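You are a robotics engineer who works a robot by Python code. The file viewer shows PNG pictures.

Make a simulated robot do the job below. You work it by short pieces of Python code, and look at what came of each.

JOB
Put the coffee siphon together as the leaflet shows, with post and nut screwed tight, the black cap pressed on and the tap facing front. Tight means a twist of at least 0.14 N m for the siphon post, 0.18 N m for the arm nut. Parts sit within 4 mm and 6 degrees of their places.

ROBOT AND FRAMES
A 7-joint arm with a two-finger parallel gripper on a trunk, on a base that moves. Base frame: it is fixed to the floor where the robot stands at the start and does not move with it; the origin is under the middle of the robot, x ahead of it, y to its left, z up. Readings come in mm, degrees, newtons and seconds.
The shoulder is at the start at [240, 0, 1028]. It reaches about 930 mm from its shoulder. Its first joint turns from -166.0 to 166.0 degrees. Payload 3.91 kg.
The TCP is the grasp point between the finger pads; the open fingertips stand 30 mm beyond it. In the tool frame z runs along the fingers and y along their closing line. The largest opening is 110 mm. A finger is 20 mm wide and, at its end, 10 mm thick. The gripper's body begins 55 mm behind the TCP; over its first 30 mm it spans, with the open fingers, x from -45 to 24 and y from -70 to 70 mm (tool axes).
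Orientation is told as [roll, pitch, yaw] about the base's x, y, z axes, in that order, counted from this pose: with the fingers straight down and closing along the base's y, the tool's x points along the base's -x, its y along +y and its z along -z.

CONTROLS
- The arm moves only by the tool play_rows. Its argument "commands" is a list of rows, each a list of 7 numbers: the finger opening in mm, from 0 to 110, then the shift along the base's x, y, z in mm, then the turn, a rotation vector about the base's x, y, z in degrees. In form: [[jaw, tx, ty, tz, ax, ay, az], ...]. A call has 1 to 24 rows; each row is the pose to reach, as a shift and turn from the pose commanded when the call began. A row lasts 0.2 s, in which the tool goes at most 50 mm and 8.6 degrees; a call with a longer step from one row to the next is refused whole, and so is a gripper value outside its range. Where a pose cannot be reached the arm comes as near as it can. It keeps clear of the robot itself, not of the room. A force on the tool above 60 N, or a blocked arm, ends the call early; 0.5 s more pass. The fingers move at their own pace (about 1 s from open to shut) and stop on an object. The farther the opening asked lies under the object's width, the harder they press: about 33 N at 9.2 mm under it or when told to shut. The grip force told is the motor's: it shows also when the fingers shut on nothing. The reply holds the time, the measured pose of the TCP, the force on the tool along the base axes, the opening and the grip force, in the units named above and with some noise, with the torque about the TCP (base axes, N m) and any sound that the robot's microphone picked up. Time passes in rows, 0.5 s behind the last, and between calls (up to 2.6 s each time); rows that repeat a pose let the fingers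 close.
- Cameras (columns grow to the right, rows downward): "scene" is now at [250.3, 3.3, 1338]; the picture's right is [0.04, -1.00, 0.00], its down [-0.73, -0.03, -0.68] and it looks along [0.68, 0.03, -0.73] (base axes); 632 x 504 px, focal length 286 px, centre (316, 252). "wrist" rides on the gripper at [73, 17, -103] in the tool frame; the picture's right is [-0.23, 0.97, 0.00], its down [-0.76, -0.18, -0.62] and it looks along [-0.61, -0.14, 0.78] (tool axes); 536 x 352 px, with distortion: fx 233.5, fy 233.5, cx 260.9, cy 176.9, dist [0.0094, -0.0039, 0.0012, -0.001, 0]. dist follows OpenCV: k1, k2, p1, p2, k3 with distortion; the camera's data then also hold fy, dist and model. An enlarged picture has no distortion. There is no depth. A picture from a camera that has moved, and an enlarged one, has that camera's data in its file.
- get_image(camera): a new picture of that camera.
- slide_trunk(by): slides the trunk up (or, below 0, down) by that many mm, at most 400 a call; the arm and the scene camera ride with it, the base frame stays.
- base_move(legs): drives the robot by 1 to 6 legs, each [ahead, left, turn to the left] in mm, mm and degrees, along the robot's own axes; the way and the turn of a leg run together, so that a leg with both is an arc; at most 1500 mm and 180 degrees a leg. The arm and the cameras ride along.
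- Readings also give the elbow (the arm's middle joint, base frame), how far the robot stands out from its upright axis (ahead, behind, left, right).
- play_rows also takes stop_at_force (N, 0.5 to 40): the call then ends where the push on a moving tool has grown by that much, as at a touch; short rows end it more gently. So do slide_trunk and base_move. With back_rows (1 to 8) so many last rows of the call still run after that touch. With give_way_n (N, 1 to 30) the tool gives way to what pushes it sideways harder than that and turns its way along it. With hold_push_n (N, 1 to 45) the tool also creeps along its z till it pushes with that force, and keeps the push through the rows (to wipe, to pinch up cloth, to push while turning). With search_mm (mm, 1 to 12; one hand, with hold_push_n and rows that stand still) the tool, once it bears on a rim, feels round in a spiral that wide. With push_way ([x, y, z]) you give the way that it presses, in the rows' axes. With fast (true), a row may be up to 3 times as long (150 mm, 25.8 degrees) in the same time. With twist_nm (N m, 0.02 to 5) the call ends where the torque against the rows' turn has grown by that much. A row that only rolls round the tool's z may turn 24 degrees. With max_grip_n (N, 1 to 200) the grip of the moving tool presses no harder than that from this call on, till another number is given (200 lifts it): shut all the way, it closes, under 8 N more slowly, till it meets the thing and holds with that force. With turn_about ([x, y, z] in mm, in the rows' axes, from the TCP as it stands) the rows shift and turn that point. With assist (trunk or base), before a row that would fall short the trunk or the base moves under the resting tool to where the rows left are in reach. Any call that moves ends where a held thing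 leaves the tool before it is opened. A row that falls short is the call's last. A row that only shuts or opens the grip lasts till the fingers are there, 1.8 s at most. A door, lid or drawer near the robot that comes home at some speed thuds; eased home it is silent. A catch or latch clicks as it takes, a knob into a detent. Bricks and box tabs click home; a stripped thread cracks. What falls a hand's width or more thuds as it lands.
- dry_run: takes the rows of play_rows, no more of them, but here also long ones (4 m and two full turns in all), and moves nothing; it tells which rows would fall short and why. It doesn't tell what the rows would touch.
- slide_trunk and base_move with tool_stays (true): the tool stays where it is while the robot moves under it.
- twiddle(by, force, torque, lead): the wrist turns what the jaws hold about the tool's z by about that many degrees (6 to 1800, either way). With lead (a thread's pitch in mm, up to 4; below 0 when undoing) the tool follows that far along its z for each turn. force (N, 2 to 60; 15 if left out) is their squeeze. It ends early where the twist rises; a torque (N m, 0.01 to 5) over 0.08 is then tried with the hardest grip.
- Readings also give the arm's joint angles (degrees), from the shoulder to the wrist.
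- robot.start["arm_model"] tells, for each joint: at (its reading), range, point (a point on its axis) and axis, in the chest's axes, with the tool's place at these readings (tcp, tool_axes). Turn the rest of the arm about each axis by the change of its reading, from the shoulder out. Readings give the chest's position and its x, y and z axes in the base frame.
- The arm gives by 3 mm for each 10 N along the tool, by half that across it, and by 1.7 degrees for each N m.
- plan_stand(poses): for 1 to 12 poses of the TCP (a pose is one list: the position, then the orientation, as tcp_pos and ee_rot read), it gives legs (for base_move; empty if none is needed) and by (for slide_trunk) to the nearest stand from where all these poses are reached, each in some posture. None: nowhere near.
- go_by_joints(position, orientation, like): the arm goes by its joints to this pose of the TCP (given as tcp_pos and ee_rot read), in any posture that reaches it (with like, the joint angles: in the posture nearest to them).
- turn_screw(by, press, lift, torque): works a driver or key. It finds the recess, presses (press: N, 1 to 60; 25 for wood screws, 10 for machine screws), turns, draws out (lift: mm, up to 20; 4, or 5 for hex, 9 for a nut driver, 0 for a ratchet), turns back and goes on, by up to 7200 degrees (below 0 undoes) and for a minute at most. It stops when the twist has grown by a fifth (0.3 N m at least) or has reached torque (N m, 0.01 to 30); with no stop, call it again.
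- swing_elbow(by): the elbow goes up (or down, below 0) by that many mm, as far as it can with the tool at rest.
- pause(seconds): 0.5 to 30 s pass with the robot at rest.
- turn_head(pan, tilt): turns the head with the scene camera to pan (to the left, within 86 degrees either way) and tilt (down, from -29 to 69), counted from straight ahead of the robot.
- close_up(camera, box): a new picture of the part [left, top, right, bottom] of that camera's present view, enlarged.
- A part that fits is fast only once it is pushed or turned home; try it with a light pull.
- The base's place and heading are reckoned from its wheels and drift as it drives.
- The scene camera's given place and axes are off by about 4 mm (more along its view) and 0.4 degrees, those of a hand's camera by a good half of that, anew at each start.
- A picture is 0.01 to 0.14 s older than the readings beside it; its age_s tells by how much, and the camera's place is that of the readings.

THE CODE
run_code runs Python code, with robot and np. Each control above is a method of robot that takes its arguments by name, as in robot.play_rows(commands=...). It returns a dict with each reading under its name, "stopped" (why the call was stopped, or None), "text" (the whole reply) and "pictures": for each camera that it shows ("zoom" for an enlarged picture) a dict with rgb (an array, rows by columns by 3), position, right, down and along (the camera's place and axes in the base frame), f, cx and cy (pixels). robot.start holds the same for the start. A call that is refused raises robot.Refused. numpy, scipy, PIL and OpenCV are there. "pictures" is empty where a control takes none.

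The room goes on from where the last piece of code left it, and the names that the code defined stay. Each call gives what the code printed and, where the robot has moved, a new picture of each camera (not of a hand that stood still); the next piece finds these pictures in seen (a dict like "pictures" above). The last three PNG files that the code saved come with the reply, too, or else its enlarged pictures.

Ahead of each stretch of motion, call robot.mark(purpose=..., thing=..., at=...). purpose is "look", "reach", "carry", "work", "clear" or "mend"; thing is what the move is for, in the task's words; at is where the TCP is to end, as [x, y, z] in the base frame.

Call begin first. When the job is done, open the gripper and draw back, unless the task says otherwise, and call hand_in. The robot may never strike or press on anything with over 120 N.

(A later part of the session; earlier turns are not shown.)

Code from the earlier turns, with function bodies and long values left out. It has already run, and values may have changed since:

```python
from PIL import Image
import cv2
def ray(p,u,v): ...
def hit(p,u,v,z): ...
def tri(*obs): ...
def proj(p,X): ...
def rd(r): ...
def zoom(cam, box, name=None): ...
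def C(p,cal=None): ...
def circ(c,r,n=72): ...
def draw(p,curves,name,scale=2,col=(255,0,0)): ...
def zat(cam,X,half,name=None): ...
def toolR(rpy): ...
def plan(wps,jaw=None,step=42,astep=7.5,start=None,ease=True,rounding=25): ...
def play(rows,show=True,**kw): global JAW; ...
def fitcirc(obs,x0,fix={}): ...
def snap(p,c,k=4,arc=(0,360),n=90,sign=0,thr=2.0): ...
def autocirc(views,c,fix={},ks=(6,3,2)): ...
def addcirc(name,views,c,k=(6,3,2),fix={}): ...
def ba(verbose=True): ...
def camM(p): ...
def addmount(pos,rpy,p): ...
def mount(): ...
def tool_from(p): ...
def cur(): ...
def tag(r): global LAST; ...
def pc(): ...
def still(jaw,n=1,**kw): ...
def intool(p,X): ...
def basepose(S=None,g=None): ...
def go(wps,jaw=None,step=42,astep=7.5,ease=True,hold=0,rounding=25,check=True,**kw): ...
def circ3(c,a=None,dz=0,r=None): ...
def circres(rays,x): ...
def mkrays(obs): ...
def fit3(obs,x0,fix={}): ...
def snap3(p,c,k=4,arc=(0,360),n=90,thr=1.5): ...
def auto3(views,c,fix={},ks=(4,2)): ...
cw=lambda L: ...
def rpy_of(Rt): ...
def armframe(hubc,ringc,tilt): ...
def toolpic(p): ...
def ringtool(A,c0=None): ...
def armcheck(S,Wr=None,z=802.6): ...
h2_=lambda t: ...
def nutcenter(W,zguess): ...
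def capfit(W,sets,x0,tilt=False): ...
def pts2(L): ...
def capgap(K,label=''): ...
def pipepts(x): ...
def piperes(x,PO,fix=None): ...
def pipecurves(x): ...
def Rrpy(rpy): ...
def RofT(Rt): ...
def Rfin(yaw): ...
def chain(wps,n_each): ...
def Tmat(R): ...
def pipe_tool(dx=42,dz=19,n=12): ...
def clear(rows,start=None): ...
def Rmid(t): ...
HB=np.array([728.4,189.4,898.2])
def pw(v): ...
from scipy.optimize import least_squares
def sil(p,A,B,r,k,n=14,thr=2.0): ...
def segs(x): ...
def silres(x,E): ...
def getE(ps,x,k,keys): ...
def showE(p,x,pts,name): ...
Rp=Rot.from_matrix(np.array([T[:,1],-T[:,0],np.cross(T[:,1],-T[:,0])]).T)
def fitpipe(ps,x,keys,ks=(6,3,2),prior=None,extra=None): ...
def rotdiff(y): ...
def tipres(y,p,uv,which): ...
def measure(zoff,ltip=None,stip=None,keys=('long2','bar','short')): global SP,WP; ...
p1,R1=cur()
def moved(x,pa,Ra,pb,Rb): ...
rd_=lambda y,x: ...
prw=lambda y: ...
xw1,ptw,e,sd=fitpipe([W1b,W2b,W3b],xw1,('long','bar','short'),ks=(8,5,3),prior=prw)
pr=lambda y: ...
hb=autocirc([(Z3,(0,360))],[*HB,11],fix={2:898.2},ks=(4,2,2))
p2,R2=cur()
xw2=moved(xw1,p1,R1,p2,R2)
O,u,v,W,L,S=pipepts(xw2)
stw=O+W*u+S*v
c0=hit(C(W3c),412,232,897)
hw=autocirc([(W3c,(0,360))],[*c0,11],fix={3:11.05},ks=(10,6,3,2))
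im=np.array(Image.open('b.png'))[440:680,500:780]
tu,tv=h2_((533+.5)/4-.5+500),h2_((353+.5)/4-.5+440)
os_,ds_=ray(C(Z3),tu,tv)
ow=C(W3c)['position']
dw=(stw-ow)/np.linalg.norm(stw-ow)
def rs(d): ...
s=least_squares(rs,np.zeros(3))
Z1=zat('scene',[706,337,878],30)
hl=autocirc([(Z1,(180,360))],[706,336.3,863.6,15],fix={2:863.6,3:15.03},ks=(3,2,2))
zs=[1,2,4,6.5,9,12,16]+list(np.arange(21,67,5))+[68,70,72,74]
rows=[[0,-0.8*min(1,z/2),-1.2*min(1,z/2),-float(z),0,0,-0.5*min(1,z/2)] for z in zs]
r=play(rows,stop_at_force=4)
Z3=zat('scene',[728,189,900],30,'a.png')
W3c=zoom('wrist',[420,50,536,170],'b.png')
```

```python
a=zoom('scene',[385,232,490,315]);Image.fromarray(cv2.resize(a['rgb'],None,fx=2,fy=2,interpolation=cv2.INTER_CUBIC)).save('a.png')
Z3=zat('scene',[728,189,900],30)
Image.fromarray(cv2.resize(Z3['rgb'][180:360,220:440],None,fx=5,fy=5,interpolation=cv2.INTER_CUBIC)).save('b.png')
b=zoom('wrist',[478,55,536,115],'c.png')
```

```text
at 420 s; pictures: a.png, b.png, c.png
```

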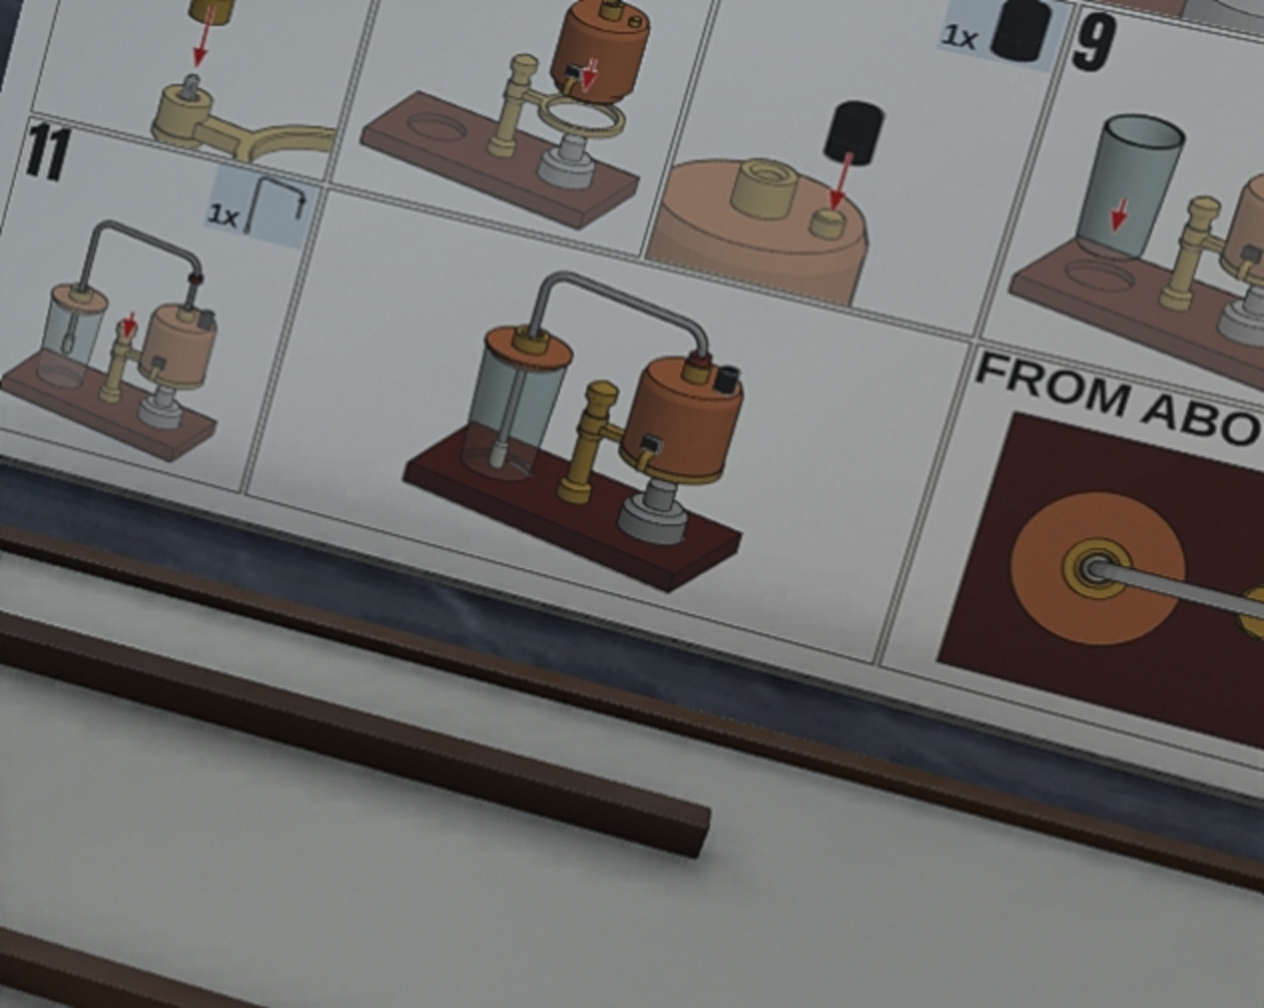

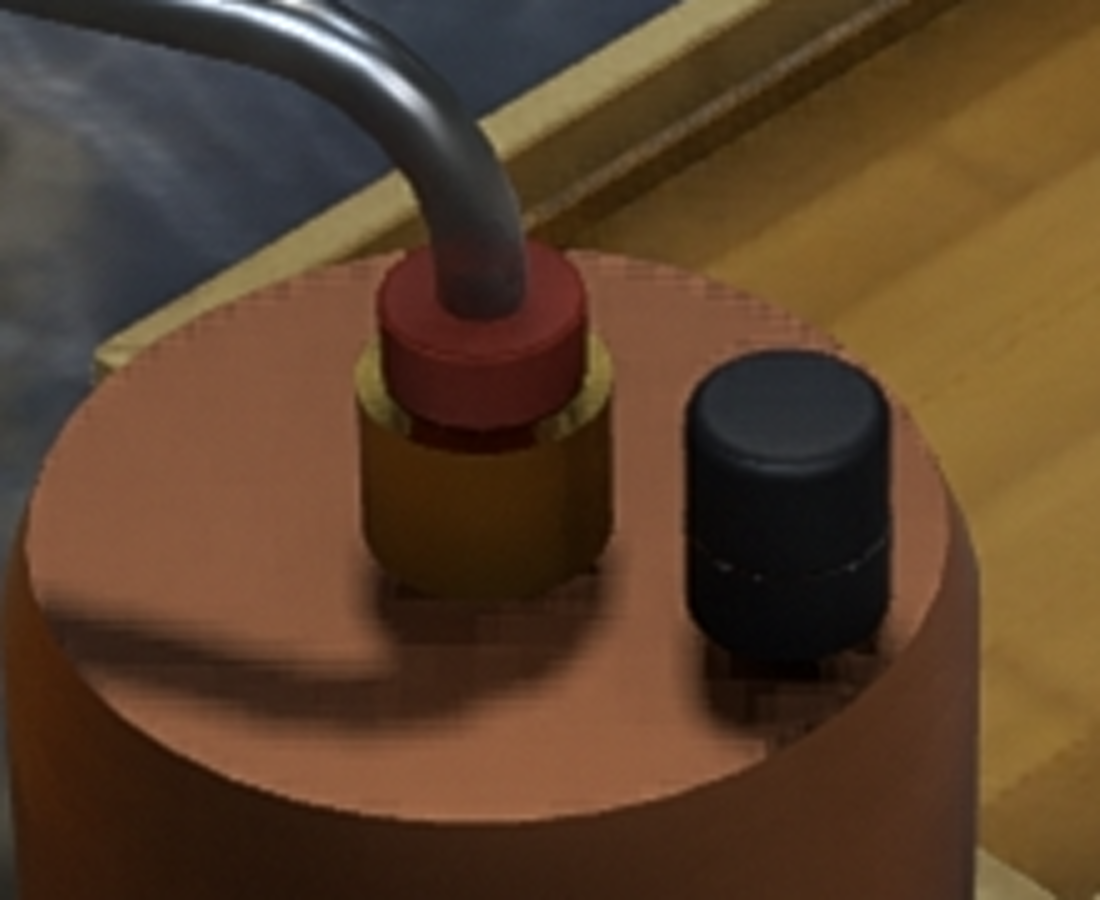

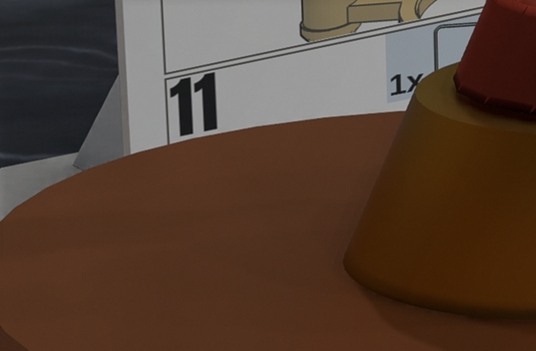

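```python
p3,R3=cur();f3=Tmat(R3)[:,2].copy();f3[2]=0
end=p3-95*f3+np.array([0,15,130])
robot.mark(purpose='clear',thing='siphon pipe',at=[float(t) for t in end])
rows=[[32,0,0,0,0,0,0]]+plan([(p3-65*f3,None),(end,None)],32,step=30,rounding=22)
print(np.round(rows,1));print(robot.dry_run(commands=rows)['text'])
```

```text
[[ 32.    0.    0.    0.    0.    0.    0. ]
 [ 32.  -12.7  -1.8   0.    0.    0.    0. ]
 [ 32.  -38.   -5.5   0.    0.    0.    0. ]
 [ 32.  -61.7  -8.1   7.1   0.    0.    0. ]
 [ 32.  -71.3  -6.8  30.4   0.    0.    0. ]
 [ 32.  -77.   -4.7  55.3   0.    0.    0. ]
 [ 32.  -82.7  -2.7  80.2   0.    0.    0. ]
 [ 32.  -88.3  -0.6 105.1   0.    0.    0. ]
 [ 32.  -92.3   0.8 122.5   0.    0.    0. ]
 [ 32.  -94.    1.4 130.    0.    0.    0. ]]
would fall short: row 9, 10 (row 9: the arm would meet the robot's body; short by 19.0 mm and 0.0 degrees; another posture of the arm reaches the last pose; with assist the robot looks for a place from which the rows are in reach)
at 420 s; pictures: scene, wrist
```

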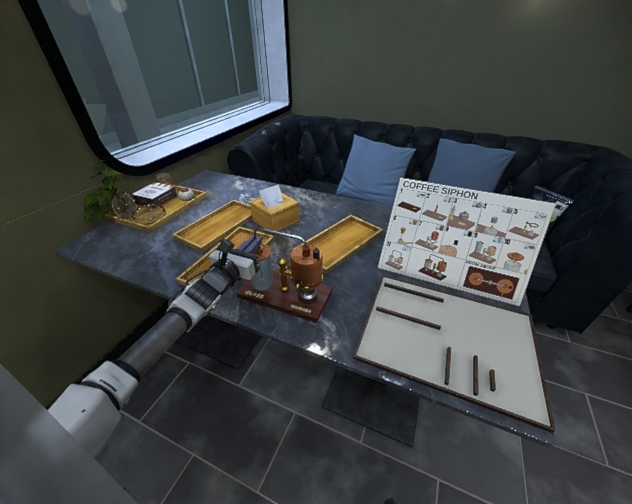

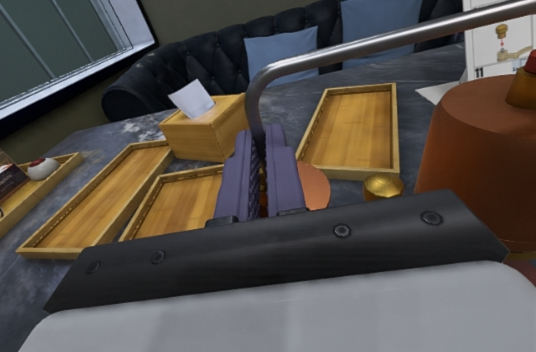

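```python
end=p3-62*f3+np.array([0,10,140])
robot.mark(purpose='clear',thing='siphon pipe',at=[float(t) for t in end])
rows=[[32,0,0,0,0,0,0]]+plan([(p3-60*f3,None),(end,None)],32,step=30,rounding=20)
t=robot.dry_run(commands=rows)['text'];print(t)
if 'every row is in reach' in t:
    r=play(rows);print(r['text'][:500])
    ZF=zat('scene',[716,262,825],150);Image.fromarray(cv2.resize(ZF['rgb'],None,fx=2,fy=2,interpolation=cv2.INTER_CUBIC)).save('a.png')
```

```text
every row is in reach
t 423.4 pos [ 622.1  333.  1024. ] rot [  13.4   89.9 -158.8] F [-0.1  0.  -0.6] T [0.01 0.04 0.  ] w 31.4 g 0.1 stop None
   q [-117.4  106.1  103.1  102.4  112.2  -19.1  -34.1] elbow [100.5, 162.2, 1114.4] chest [129.8, -162.8, 1022.9] base [-7.5, -162.7, -0.2]
time: 423.4
tcp_pos: [622.1, 333.0, 1024.0]
ee_rot: [13.4, 89.9, -158.8]
contact_force: [-0.1, 0.0, -0.6]
torque: [0.01, 0.04, 0.0]
gripper_width: 31.4
grip_force: 0.1
joint angles: [-117.4, 106.1, 103.1, 102.4, 112.2, -19.1, -34.1]
elbow: [100.5, 162.2, 1114.4]
joints allow a turn about the tool's z of: [0.0, -40.0]
trunk travel left (down, up): [-539.0, 144.0]
robot x, y, heading: [-7.5, -162.7, -0.2]
stands out: [666.0, 340.0, 545.0, 340.0]
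chest position: [129.8, -162.8, 1022.9]
chest axes:
at 423 s; pictures: scene, wrist, a.png
```

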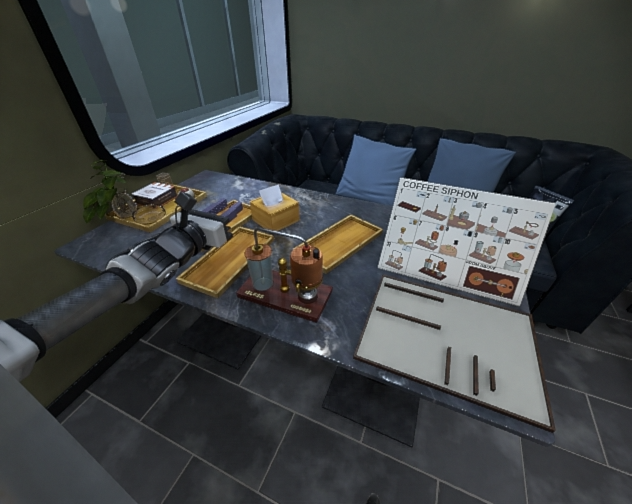

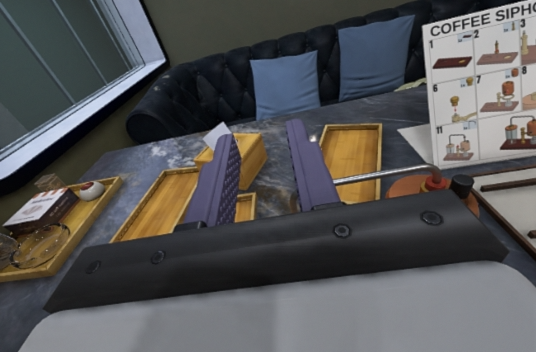

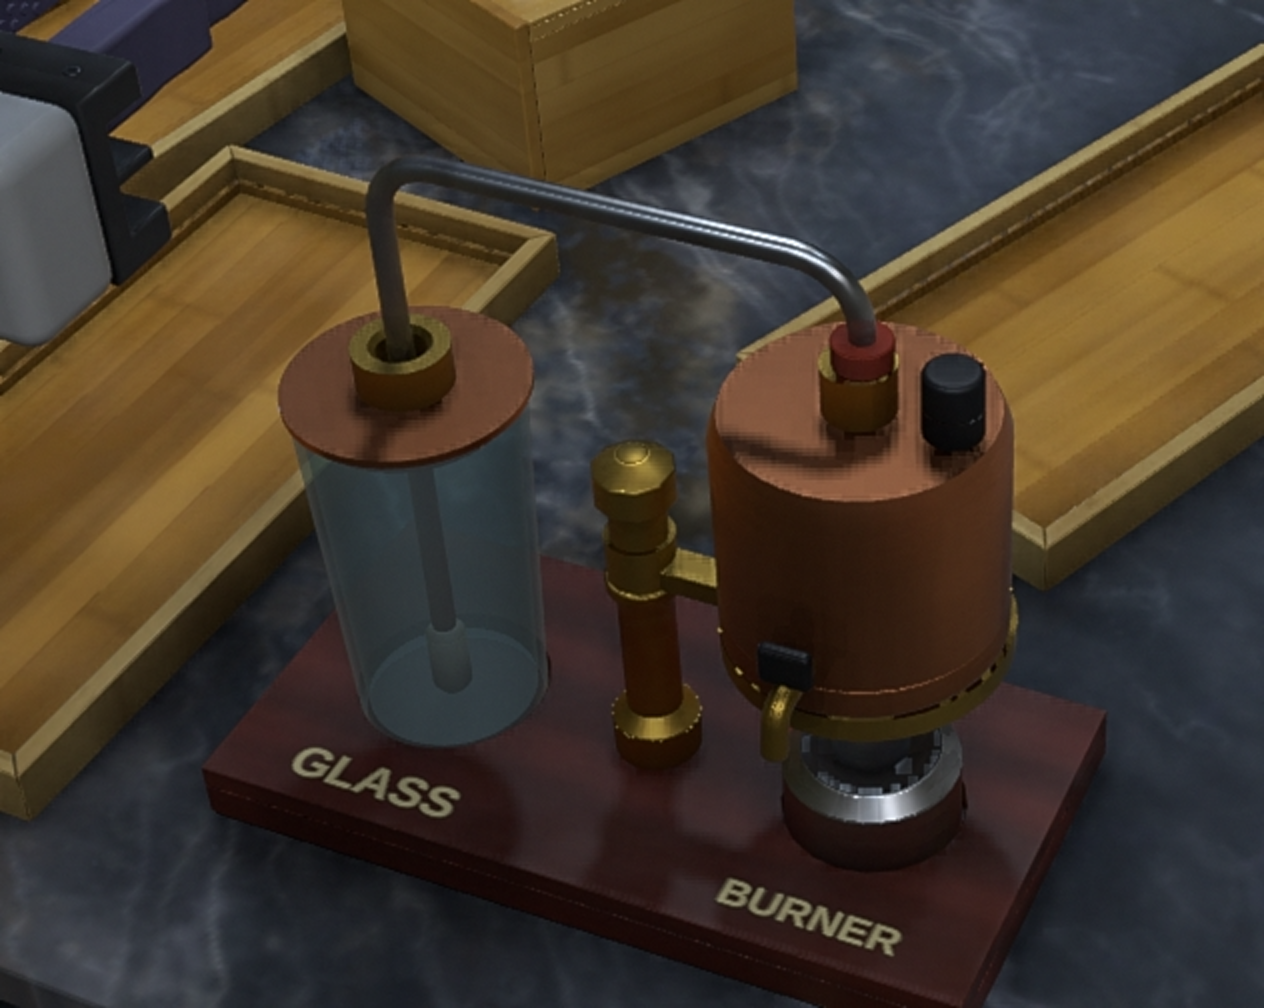

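```python
ZB=zat('scene',[720,189,860],30);ZG=zat('scene',[706,337,850],30);ZG2=zat('scene',[706,337,790],30);ZT=zat('scene',[716,262,915],30)
hb=autocirc([(ZB,(140,290))],[728.5,189.3,898.2,11],fix={2:898.2,3:11.03},ks=(3,2,2));print('boss',hb)
xs=np.r_[705.5,337.3,929.8,0,0,0,150,208.08,92.11,3.88];xs[3:6]=Rp.as_rotvec()
def segs(x):
    O,u,v,W,L,S=pipepts(x)
    return {'long':(O+20*v,O+55*v,4),'long2':(O+110*v,O+(L-32)*v,4),'bar':(O+24*u,O+(W-24)*u,4),'short':(O+W*u+19*v,O+W*u+22*v,4)}
pr=lambda y:np.r_[(y[:3]-xs[:3])/4,rd_(y,xs)/2,(y[6:9]-xs[6:9])/0.1,(y[9]-3.88)/0.05]
def ex(y):
    O,u,v,W,L,S=pipepts(y);return (O+W*u+31.5*v-hb[0][:3])/0.7
xf,pts,e,sd=fitpipe([ZB,ZG,ZG2,ZT],xs,('long','long2','bar','short'),ks=(7,4,3,2),prior=pr,extra=ex)
O,u,v,W,L,S=pipepts(xf);print(xf,e,'tilt',np.degrees(np.arccos(-v[2])),'yaw',np.degrees(np.arctan2(u[0],-u[1])),'tip',O+L*v)
showE(ZG,xf,pts,'c.png')
Image.fromarray(cv2.resize(ZB['rgb'],None,fx=2,fy=2,interpolation=cv2.INTER_CUBIC)).save('a.png')
a=zoom('scene',[455,250,535,310]);ZL=a;Image.fromarray(cv2.resize(a['rgb'],None,fx=2,fy=2,interpolation=cv2.INTER_CUBIC)).save('b.png')
```

```text
boss (array([728.67, 189.51, 898.2 ,  11.03]), 0.21, [80])
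[706.33 336.54 929.69  -1.27   1.1   -1.1  150.01 208.08  92.11   3.82] 0.11220947122567448 tilt 0.36787410188967107 yaw 8.512053420791169 tip [707.59 336.98 721.61]
at 423 s; pictures: c.png, a.png, b.png
```

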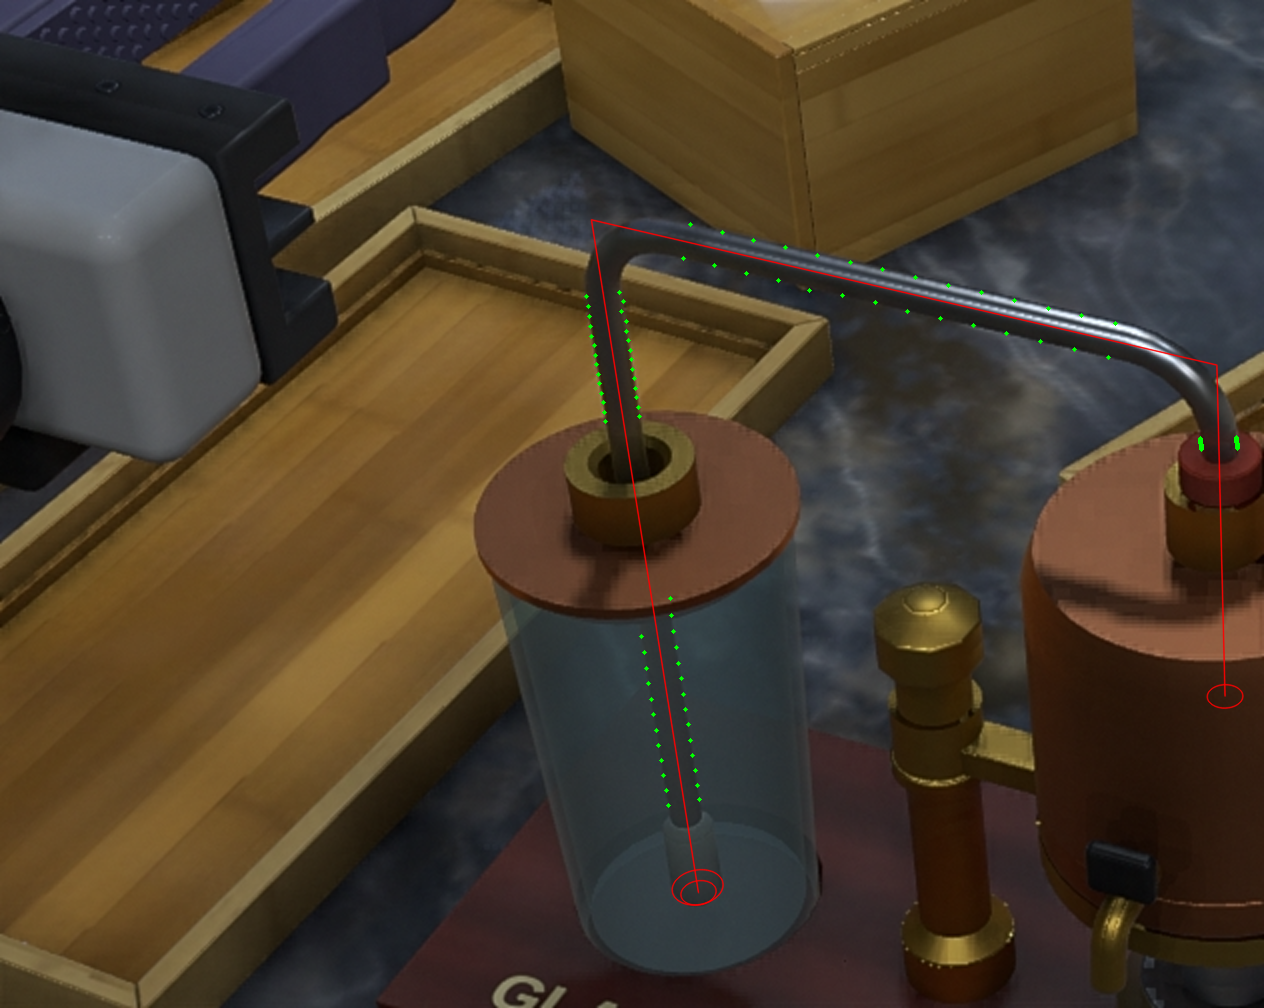

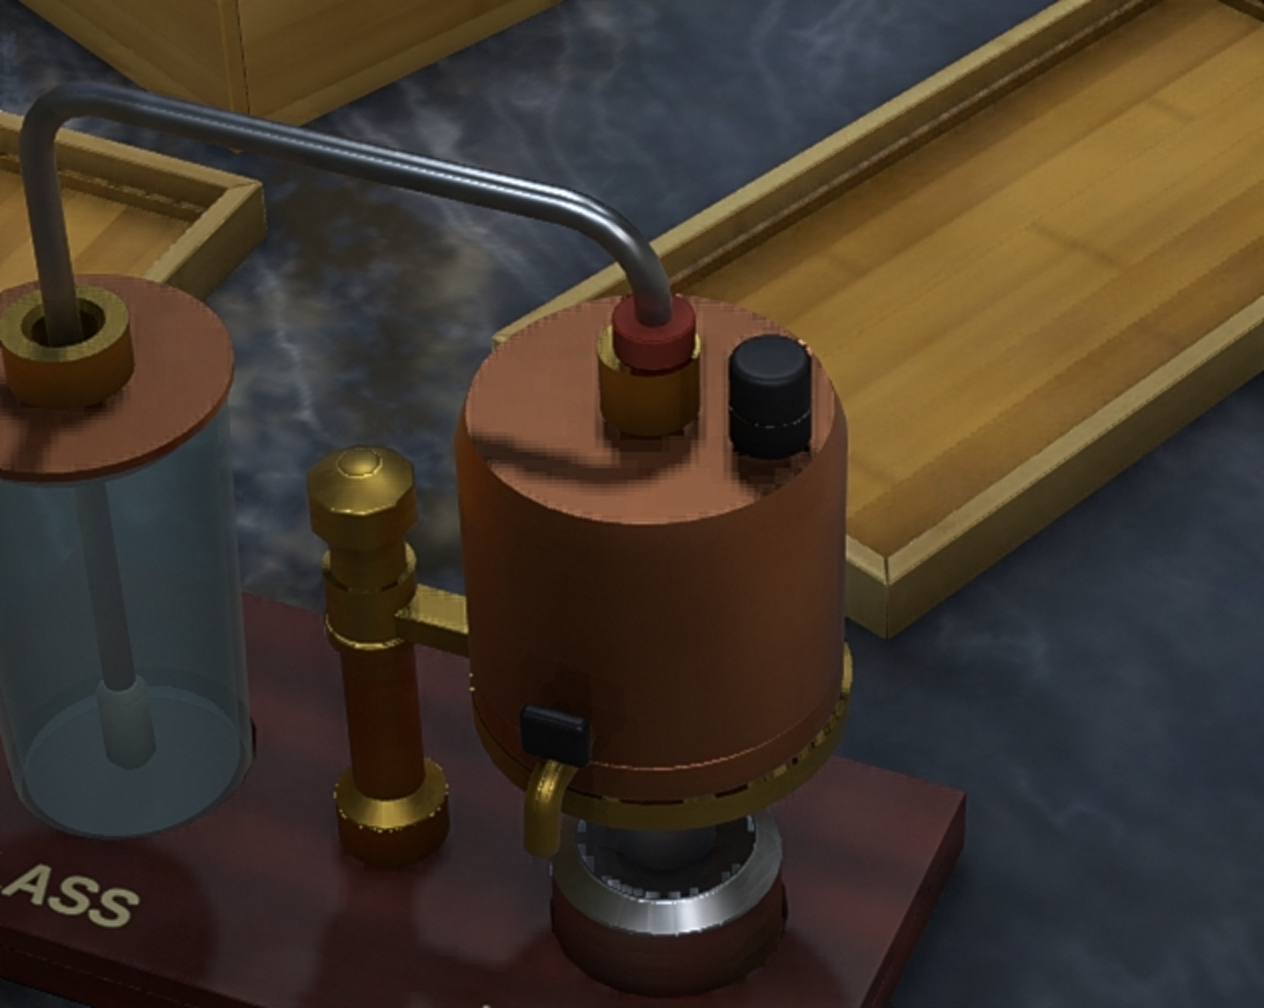

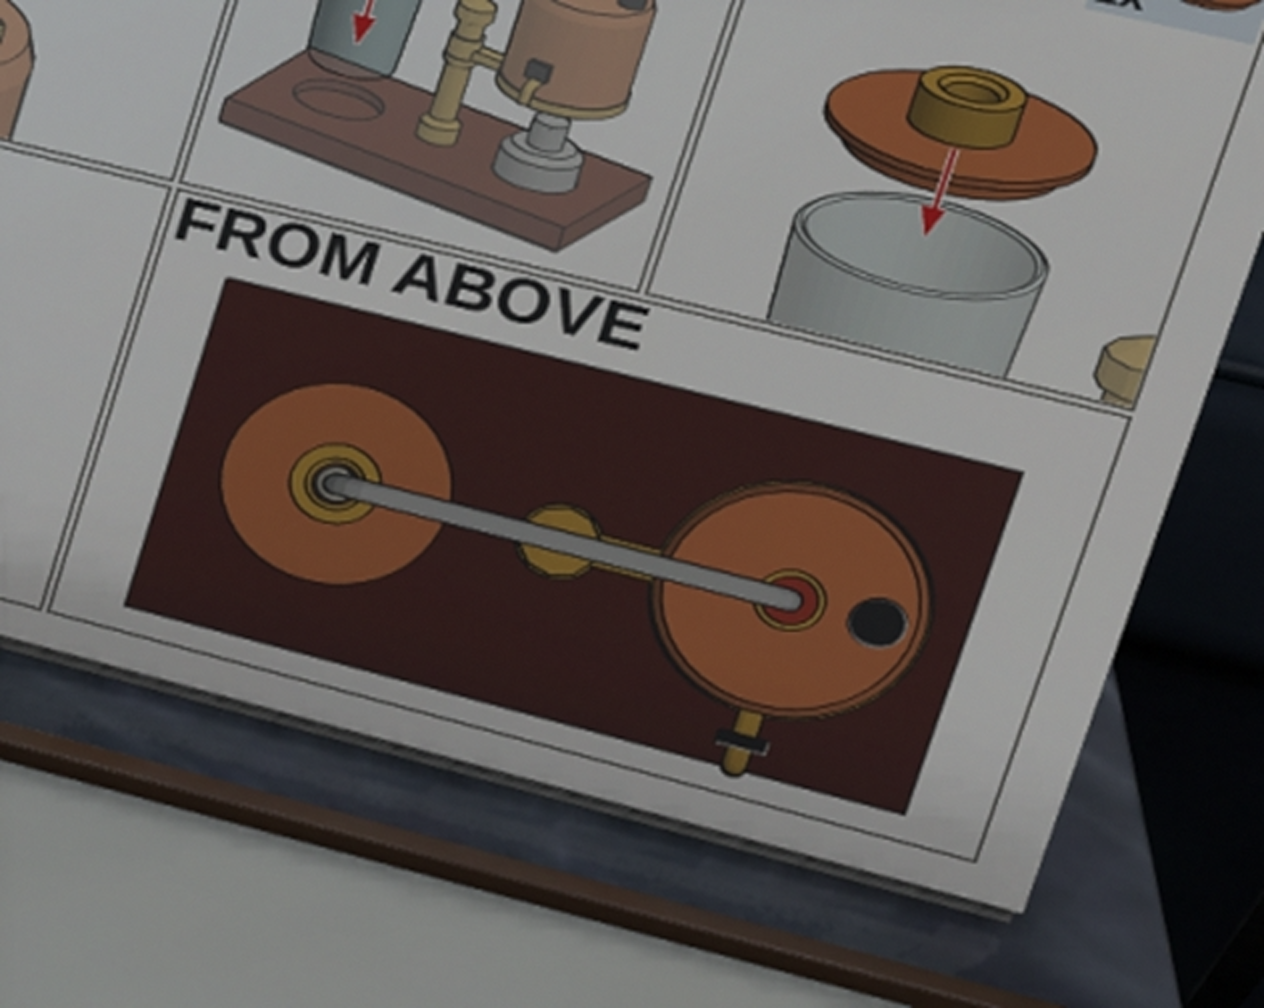

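```python
src=np.float32([[226,279],[1023,471],[906,815],[125,604]])
best=None
for Lb,Wb in [(260,120),(250,120),(250,110),(260,110)]:
    Hh=cv2.getPerspectiveTransform(src,np.float32([[-Lb/2,Wb/2],[Lb/2,Wb/2],[Lb/2,-Wb/2],[-Lb/2,-Wb/2]]))
    q=cv2.perspectiveTransform(np.float32([[[336,483],[790,600],[877,622],[742,742],[734,764],[560,541],[336,384],[336,584],[222,483],[452,483]]]),Hh)[0]
    print(Lb,Wb,np.round(q[:6],1).tolist(),np.round(np.linalg.norm(q[6:]-q[0],axis=1),1))
cB=hb[0][:2]
def heading(p,uv,rad,near):
    o,d=ray(C(p),h2_(uv[0]),h2_(uv[1]));a=d[:2]@d[:2];b=2*(o[:2]-cB)@d[:2];c=(o[:2]-cB)@(o[:2]-cB)-rad**2
    t=(-b+(-1 if near else 1)*np.sqrt(b*b-4*a*c))/2/a;X=o+t*d
    return np.round(X,1),round(np.degrees(np.arctan2(-(X[1]-cB[1]),-(X[0]-cB[0]))),1)
for rad in(52,54,56): print('handle',rad,heading(ZB,(556,712),rad,True))
for rad in(60,62,64): print('spout',rad,heading(ZB,(542,846),rad,True))
WZ=zoom('wrist',[400,150,500,215]);Image.fromarray(cv2.resize(WZ['rgb'],None,fx=2,fy=2,interpolation=cv2.INTER_CUBIC)).save('a.png')
```

```text
260 120 [[-74.30000305175781, 0.20000000298023224], [75.5, -0.20000000298023224], [102.9000015258789, -0.10000000149011612], [75.30000305175781, -50.599998474121094], [75.0999984741211, -58.5], [1.0, -0.10000000149011612]] [34.8 35.6 37.7 37.7]
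250 120 [[-71.5, 0.20000000298023224], [72.5999984741211, -0.20000000298023224], [98.9000015258789, -0.10000000149011612], [72.4000015258789, -50.599998474121094], [72.19999694824219, -58.5], [0.8999999761581421, -0.10000000149011612]] [34.7 35.5 36.4 36.3]
250 110 [[-71.5, 0.20000000298023224], [72.5999984741211, -0.10000000149011612], [98.9000015258789, -0.10000000149011612], [72.4000015258789, -46.400001525878906], [72.19999694824219, -53.599998474121094], [0.8999999761581421, -0.10000000149011612]] [32.1 32.8 36.2 36.1]
260 110 [[-74.30000305175781, 0.20000000298023224], [75.5, -0.10000000149011612], [102.9000015258789, -0.10000000149011612], [75.30000305175781, -46.400001525878906], [75.0999984741211, -53.599998474121094], [1.0, -0.10000000149011612]] [32.2 32.9 37.5 37.5]
handle 52 (array([677.1, 182.5, 835.7]), np.float64(7.7))
handle 54 (array([675.3, 181.3, 837.8]), np.float64(8.8))
handle 56 (array([673.5, 180. , 839.9]), np.float64(9.7))
spout 60 (array([669.1, 182.5, 802. ]), np.float64(6.8))
spout 62 (array([667.2, 181.2, 804.3]), np.float64(7.7))
spout 64 (array([665.4, 179.9, 806.6]), np.float64(8.7))
at 423 s; pictures: a.png
```

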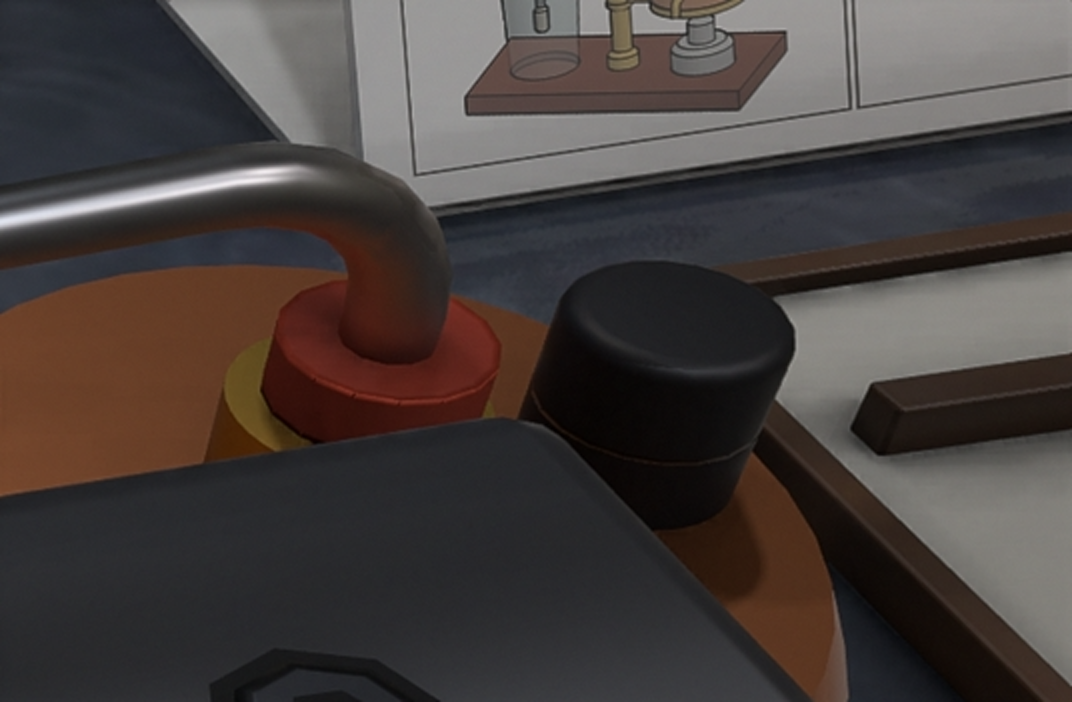

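Request:
hand_in()

```text
Handed in.
```

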